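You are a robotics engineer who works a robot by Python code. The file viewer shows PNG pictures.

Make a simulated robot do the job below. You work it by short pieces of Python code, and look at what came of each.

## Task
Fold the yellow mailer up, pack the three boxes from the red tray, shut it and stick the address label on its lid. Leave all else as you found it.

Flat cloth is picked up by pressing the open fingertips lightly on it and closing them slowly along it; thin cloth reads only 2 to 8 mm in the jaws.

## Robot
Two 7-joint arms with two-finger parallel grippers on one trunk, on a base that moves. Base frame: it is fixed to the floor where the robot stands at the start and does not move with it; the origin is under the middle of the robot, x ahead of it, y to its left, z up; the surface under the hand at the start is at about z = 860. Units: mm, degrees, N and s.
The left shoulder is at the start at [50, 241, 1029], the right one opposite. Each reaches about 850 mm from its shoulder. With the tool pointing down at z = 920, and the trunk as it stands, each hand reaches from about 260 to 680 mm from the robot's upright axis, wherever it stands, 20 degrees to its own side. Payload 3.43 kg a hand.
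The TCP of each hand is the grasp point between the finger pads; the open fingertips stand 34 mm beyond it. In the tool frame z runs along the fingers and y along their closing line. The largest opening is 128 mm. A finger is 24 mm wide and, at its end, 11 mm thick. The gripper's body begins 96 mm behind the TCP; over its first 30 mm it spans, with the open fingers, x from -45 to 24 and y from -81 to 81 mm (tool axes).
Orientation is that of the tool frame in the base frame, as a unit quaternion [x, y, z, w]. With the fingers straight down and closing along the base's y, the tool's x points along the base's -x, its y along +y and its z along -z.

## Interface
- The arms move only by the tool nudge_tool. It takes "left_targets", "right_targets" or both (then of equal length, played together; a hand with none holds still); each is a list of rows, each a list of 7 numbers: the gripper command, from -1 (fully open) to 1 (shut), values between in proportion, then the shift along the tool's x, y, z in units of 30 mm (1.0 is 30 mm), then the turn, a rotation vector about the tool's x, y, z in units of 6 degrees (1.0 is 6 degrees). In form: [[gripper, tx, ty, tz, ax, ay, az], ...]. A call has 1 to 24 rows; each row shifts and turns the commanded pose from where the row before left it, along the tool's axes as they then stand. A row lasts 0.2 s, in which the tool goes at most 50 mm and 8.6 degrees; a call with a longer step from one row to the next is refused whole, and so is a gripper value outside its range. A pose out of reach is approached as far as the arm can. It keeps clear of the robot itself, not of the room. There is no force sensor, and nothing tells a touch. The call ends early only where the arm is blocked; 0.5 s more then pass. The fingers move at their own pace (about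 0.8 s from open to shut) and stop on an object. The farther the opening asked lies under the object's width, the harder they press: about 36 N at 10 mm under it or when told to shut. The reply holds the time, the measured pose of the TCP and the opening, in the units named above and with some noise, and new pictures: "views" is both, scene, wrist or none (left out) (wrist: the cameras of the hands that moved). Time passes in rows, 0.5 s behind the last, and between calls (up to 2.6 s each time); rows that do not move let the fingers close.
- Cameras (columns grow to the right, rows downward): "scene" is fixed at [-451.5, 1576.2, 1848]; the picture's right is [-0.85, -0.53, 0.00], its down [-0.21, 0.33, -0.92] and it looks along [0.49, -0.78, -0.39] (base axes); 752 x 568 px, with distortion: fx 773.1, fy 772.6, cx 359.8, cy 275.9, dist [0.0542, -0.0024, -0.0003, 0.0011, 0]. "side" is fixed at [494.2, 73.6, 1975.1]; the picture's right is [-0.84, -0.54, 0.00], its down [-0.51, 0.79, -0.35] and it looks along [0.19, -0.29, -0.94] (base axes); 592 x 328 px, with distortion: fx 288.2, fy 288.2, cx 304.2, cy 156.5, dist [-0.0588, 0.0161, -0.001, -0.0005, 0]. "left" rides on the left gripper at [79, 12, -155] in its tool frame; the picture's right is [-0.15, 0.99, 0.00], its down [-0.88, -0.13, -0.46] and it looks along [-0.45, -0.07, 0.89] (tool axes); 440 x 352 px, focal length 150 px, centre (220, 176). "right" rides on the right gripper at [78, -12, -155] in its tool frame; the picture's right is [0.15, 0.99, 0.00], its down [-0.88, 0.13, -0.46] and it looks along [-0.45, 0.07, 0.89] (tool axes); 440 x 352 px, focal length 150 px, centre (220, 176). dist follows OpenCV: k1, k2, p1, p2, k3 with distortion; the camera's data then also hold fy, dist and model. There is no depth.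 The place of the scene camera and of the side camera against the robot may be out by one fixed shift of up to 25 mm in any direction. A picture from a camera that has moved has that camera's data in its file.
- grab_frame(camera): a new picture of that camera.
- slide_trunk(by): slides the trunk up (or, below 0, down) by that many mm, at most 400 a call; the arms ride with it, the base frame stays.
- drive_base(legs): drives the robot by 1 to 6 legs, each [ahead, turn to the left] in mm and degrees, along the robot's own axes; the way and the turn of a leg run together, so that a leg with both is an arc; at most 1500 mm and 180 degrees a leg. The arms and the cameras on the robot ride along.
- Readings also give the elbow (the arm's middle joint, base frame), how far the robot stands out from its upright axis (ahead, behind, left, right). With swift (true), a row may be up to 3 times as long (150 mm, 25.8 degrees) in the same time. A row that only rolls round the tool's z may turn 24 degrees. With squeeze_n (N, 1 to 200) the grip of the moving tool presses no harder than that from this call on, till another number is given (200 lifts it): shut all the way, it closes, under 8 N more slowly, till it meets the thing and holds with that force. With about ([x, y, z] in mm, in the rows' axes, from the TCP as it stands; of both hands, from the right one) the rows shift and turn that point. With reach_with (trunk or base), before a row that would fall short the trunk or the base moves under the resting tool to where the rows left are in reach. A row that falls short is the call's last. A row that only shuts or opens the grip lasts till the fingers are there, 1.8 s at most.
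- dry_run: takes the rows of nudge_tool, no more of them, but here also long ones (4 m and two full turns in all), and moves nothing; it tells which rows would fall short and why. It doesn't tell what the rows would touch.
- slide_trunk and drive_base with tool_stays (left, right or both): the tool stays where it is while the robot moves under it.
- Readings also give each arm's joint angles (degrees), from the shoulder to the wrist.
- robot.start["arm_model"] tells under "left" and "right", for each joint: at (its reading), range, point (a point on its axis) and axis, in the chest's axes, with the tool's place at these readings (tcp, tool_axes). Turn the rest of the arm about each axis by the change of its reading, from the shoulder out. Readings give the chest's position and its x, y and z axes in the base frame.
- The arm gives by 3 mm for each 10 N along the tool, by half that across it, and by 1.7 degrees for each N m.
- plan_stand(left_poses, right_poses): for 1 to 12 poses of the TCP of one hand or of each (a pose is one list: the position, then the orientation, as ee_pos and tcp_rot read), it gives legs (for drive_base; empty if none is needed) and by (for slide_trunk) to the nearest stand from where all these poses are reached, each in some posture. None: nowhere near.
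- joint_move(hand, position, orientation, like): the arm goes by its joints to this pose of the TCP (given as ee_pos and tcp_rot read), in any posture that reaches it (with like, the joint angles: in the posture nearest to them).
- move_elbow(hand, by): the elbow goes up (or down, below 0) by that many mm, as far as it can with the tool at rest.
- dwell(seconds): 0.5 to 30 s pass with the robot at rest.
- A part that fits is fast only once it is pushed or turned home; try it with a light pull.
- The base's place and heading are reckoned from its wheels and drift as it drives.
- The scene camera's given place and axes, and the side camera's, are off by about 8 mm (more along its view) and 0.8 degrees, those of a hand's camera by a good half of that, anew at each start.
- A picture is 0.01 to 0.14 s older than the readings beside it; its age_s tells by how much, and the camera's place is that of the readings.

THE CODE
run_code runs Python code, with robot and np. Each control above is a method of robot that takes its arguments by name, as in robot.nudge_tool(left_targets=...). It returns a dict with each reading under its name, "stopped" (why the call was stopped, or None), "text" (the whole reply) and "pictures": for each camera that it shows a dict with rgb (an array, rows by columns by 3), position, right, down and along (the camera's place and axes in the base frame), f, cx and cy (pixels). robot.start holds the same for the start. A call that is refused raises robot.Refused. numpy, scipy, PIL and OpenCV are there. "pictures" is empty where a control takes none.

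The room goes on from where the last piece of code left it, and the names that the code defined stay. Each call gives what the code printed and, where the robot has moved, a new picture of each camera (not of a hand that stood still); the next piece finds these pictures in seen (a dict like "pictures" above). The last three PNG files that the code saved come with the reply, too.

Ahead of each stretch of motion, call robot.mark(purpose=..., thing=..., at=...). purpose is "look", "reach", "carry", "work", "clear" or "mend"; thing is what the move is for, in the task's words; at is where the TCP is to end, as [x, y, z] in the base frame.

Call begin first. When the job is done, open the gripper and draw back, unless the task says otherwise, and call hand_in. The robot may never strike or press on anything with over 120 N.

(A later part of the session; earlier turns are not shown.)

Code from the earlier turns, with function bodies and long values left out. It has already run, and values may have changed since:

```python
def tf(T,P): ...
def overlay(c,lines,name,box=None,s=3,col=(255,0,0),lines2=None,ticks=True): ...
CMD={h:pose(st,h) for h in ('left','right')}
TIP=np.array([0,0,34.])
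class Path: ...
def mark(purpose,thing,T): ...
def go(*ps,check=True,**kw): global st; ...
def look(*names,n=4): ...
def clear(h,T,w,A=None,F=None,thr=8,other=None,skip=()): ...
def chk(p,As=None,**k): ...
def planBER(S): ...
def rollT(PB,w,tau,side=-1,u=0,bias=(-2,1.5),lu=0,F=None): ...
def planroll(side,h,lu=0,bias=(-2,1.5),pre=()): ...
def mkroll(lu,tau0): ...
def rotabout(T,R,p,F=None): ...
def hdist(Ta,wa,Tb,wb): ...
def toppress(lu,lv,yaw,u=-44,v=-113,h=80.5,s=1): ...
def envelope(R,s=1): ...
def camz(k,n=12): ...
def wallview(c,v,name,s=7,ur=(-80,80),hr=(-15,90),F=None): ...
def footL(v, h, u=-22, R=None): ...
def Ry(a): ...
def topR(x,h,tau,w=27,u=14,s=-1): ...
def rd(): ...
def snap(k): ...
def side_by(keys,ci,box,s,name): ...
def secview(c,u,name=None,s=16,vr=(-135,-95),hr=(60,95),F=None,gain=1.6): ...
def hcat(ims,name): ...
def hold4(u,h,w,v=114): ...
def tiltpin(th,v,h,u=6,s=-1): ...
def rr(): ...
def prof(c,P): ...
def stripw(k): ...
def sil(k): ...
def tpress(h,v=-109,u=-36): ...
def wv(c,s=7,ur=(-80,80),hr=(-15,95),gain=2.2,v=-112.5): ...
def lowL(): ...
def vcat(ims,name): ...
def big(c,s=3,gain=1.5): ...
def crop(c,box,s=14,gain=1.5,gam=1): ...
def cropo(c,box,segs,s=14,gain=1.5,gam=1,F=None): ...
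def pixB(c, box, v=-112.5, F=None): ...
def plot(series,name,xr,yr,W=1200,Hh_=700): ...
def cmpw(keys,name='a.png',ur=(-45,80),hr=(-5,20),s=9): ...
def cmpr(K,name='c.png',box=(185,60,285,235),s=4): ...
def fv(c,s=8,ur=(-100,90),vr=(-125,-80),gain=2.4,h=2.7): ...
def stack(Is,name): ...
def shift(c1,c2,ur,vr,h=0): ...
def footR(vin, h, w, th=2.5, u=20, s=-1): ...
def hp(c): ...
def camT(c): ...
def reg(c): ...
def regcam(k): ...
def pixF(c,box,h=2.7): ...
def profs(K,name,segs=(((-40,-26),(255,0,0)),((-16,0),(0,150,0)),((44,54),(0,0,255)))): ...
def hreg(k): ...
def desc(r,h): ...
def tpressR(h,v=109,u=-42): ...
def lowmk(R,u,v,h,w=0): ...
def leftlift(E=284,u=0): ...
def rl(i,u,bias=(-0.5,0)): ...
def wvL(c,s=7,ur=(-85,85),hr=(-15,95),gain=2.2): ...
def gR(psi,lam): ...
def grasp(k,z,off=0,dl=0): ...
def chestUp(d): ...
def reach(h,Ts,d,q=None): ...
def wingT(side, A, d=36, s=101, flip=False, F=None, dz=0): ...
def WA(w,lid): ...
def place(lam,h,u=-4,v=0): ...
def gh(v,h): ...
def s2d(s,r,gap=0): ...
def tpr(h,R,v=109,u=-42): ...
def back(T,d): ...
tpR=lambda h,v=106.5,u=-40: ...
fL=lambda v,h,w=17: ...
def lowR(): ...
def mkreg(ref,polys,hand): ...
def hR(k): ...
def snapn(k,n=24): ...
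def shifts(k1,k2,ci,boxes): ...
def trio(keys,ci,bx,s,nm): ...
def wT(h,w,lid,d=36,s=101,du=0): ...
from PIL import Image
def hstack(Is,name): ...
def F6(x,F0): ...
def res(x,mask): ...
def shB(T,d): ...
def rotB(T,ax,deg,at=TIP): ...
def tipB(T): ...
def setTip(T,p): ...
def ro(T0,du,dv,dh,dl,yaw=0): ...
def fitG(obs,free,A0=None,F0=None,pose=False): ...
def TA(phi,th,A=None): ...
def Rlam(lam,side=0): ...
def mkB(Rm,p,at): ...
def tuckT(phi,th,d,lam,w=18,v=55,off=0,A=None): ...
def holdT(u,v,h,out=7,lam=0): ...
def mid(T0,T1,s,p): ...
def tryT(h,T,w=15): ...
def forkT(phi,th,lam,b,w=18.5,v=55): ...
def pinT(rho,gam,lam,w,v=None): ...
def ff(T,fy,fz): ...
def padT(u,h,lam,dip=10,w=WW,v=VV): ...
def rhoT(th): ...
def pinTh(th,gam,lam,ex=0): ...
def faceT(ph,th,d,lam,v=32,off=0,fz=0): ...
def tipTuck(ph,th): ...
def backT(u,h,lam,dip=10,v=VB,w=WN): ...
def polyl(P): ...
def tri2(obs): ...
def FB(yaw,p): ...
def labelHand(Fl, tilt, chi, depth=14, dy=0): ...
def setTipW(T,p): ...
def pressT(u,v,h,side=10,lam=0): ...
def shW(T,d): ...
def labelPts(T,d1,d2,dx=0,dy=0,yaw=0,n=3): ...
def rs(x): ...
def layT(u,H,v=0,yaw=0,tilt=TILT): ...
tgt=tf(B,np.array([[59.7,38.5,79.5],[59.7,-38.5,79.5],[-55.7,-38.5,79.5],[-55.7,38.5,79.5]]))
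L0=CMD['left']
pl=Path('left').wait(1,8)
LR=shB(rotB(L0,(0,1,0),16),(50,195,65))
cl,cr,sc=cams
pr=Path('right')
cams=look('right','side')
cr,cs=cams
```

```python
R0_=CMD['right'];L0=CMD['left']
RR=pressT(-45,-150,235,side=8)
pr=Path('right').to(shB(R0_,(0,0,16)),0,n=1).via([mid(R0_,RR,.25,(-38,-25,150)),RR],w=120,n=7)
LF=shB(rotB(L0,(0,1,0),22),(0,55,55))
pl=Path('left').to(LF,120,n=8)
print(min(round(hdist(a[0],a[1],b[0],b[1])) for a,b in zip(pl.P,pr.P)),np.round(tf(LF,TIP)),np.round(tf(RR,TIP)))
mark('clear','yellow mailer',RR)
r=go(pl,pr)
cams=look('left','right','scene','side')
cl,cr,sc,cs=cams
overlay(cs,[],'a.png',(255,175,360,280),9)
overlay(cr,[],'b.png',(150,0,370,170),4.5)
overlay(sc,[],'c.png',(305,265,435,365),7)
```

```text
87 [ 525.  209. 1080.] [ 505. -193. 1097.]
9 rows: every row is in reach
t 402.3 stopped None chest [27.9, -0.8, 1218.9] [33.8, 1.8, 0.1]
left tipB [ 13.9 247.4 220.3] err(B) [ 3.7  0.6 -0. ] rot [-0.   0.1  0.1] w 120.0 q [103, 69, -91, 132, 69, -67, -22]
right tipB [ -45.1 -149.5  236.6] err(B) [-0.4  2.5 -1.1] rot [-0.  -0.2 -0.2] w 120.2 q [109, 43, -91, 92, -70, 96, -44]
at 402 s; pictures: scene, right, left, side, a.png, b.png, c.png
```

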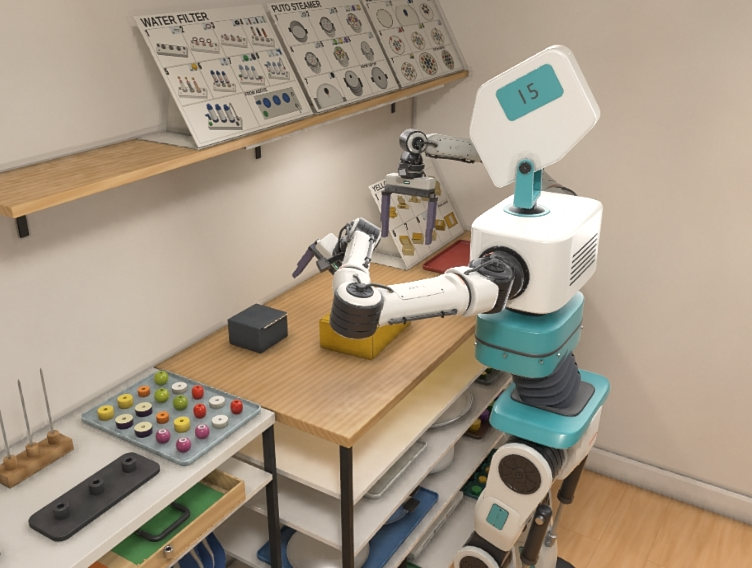

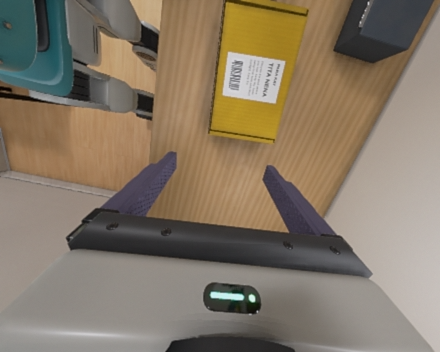

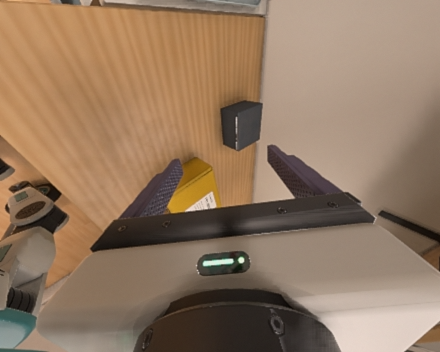

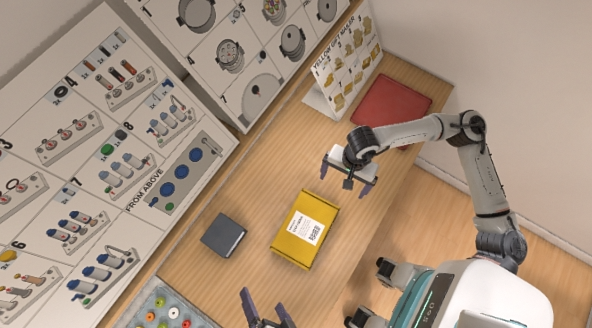

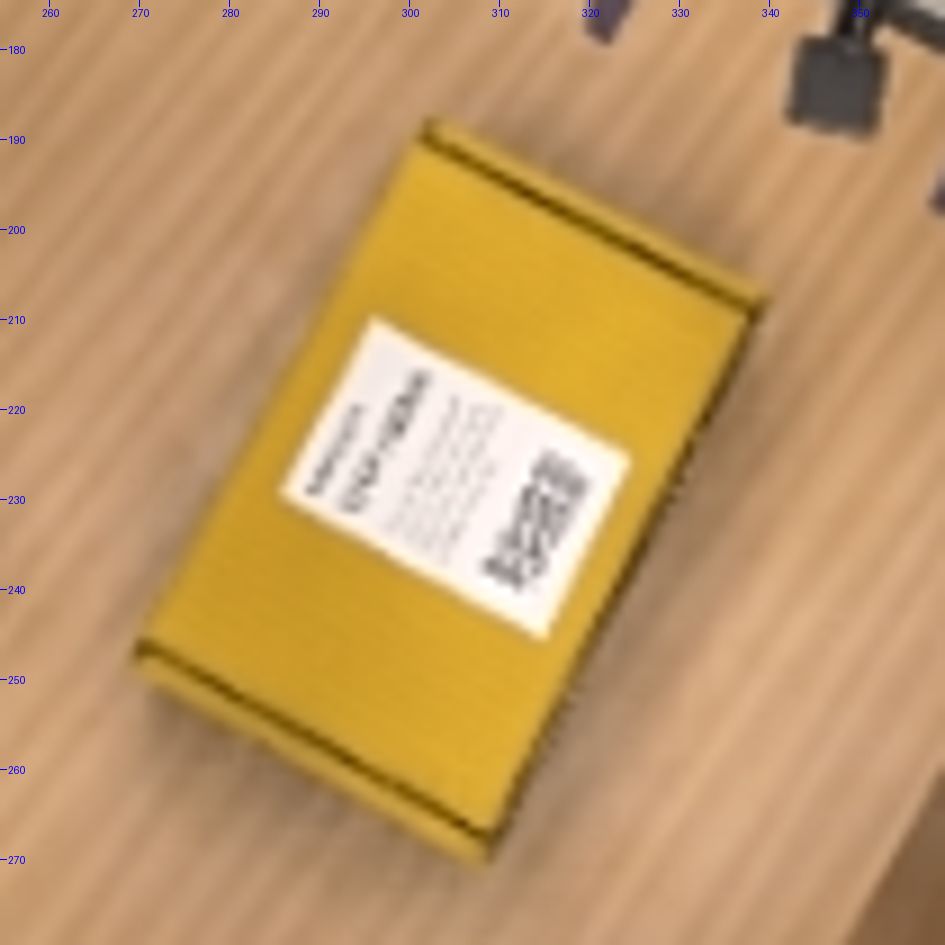

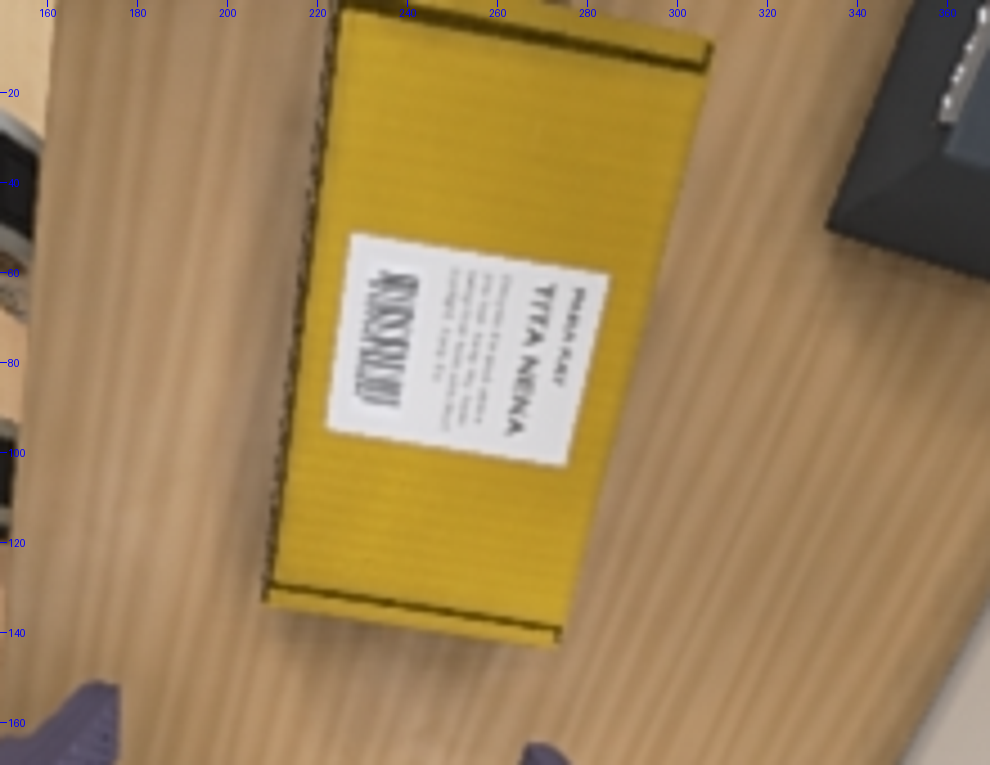

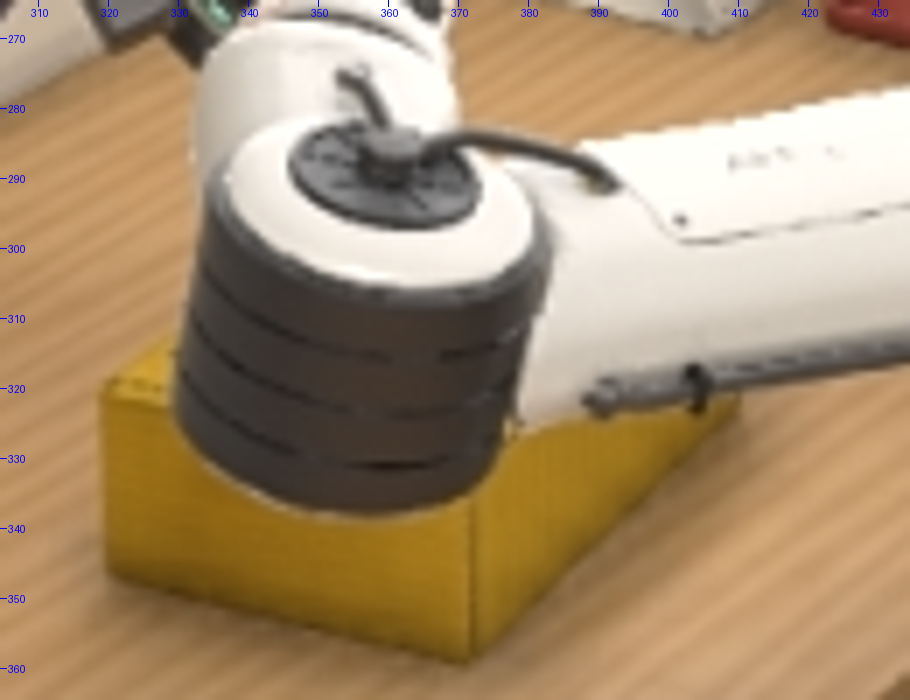

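```python
before=cams
robot.dwell(seconds=8)
after=look('left','right','scene','side')
for nm,a,b,bx in [('right',before[1],after[1],(200,0,315,150)),('side',before[3],after[3],(262,182,345,275)),('left',before[0],after[0],(165,150,225,215))]:
    x0,y0,x1,y1=bx
    d=np.abs(a['rgb'][y0:y1,x0:x1].astype(float)-b['rgb'][y0:y1,x0:x1].astype(float))
    print(nm,round(d.mean(),2),round(np.percentile(d,99.5),1))
p0=robot.start['pictures']
def im(c): return Image.fromarray(np.clip(c['rgb'],0,255).astype(np.uint8))
hstack([im(p0['side']).resize((888,492)),im(after[3]).resize((888,492))],'z1.png')
hstack([im(p0['scene']),im(after[2])],'z2.png')
hstack([crop(before[1],(195,0,320,155),s=5,gain=1),crop(after[1],(195,0,320,155),s=5,gain=1)],'z3.png')
```

```text
right 1.23 8.0
side 0.49 2.0
left 1.83 18.0
at 410 s; pictures: scene, side, z1.png, z2.png, z3.png
```

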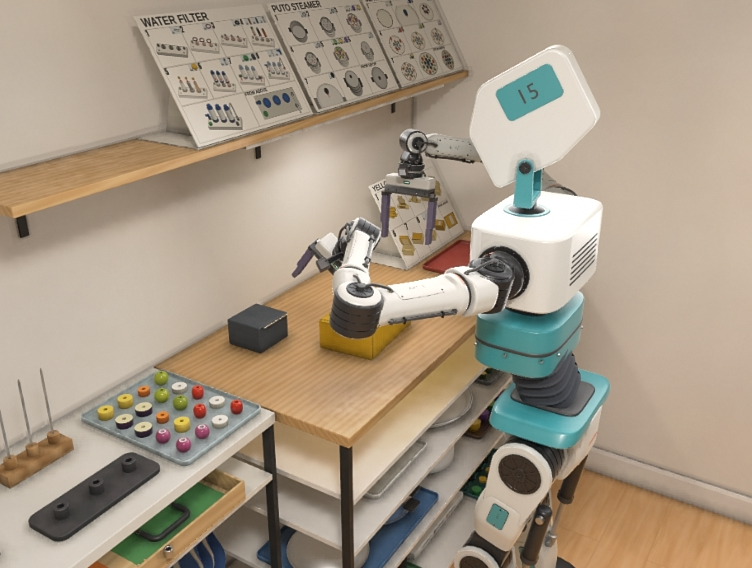

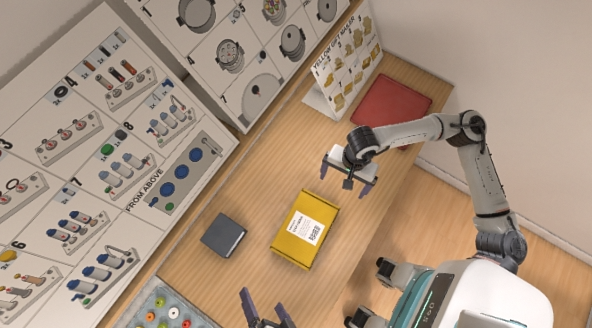

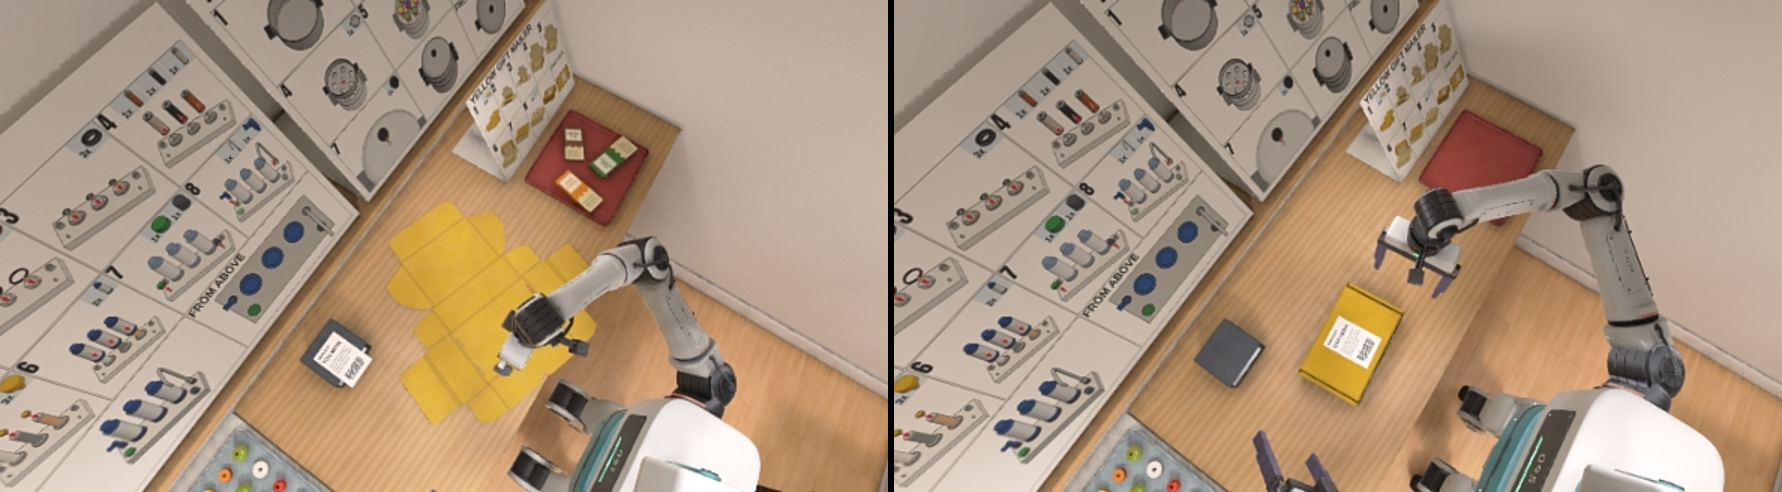

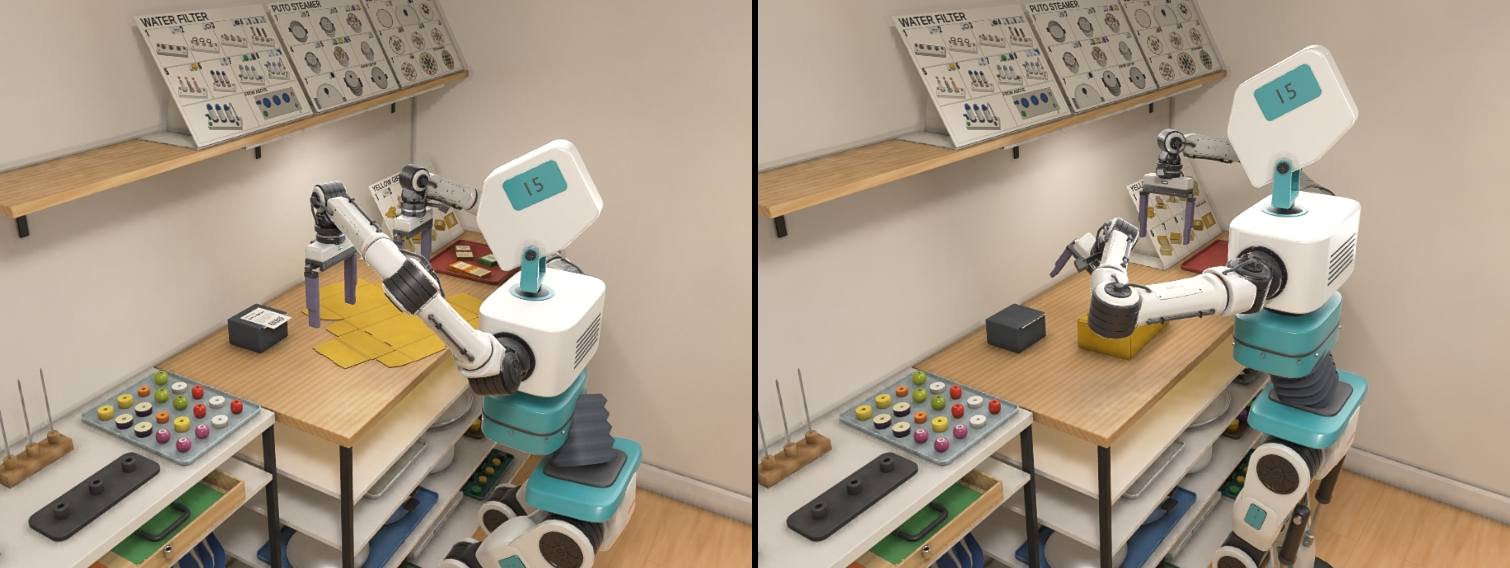

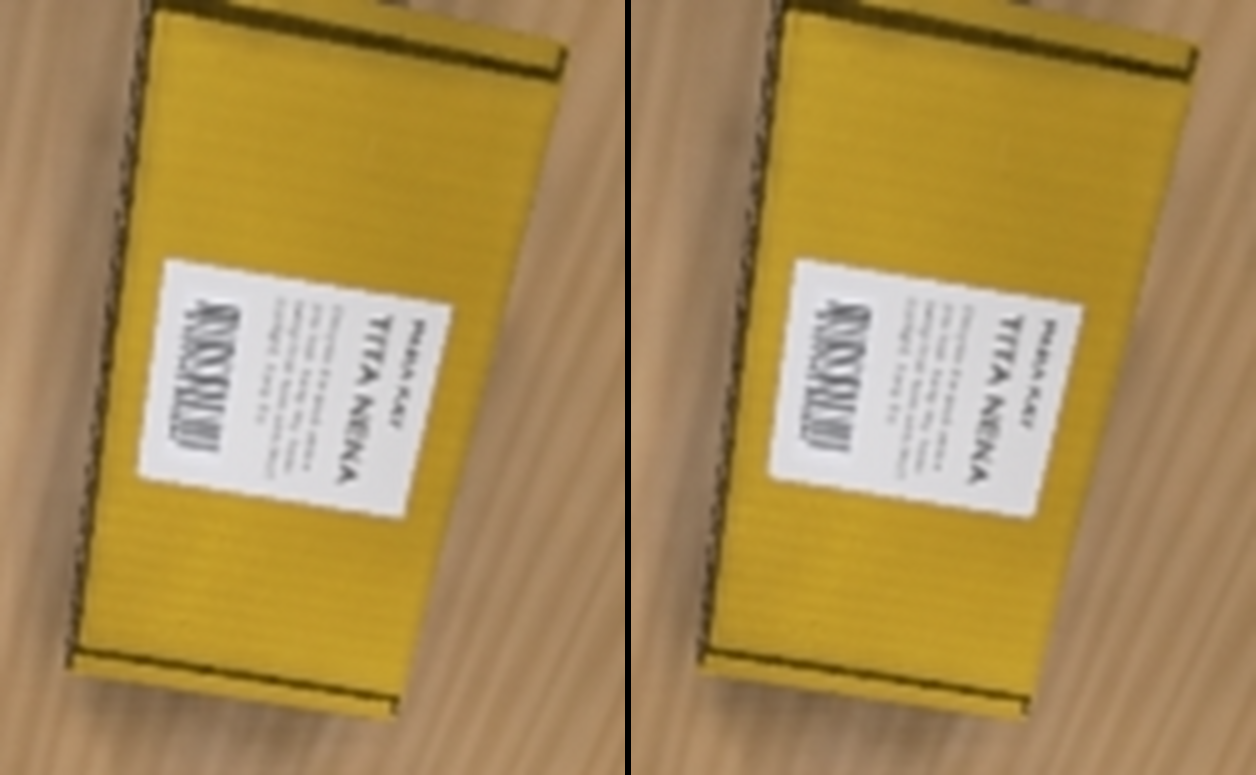

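Request:
hand_in()

```text
Handed in.
```

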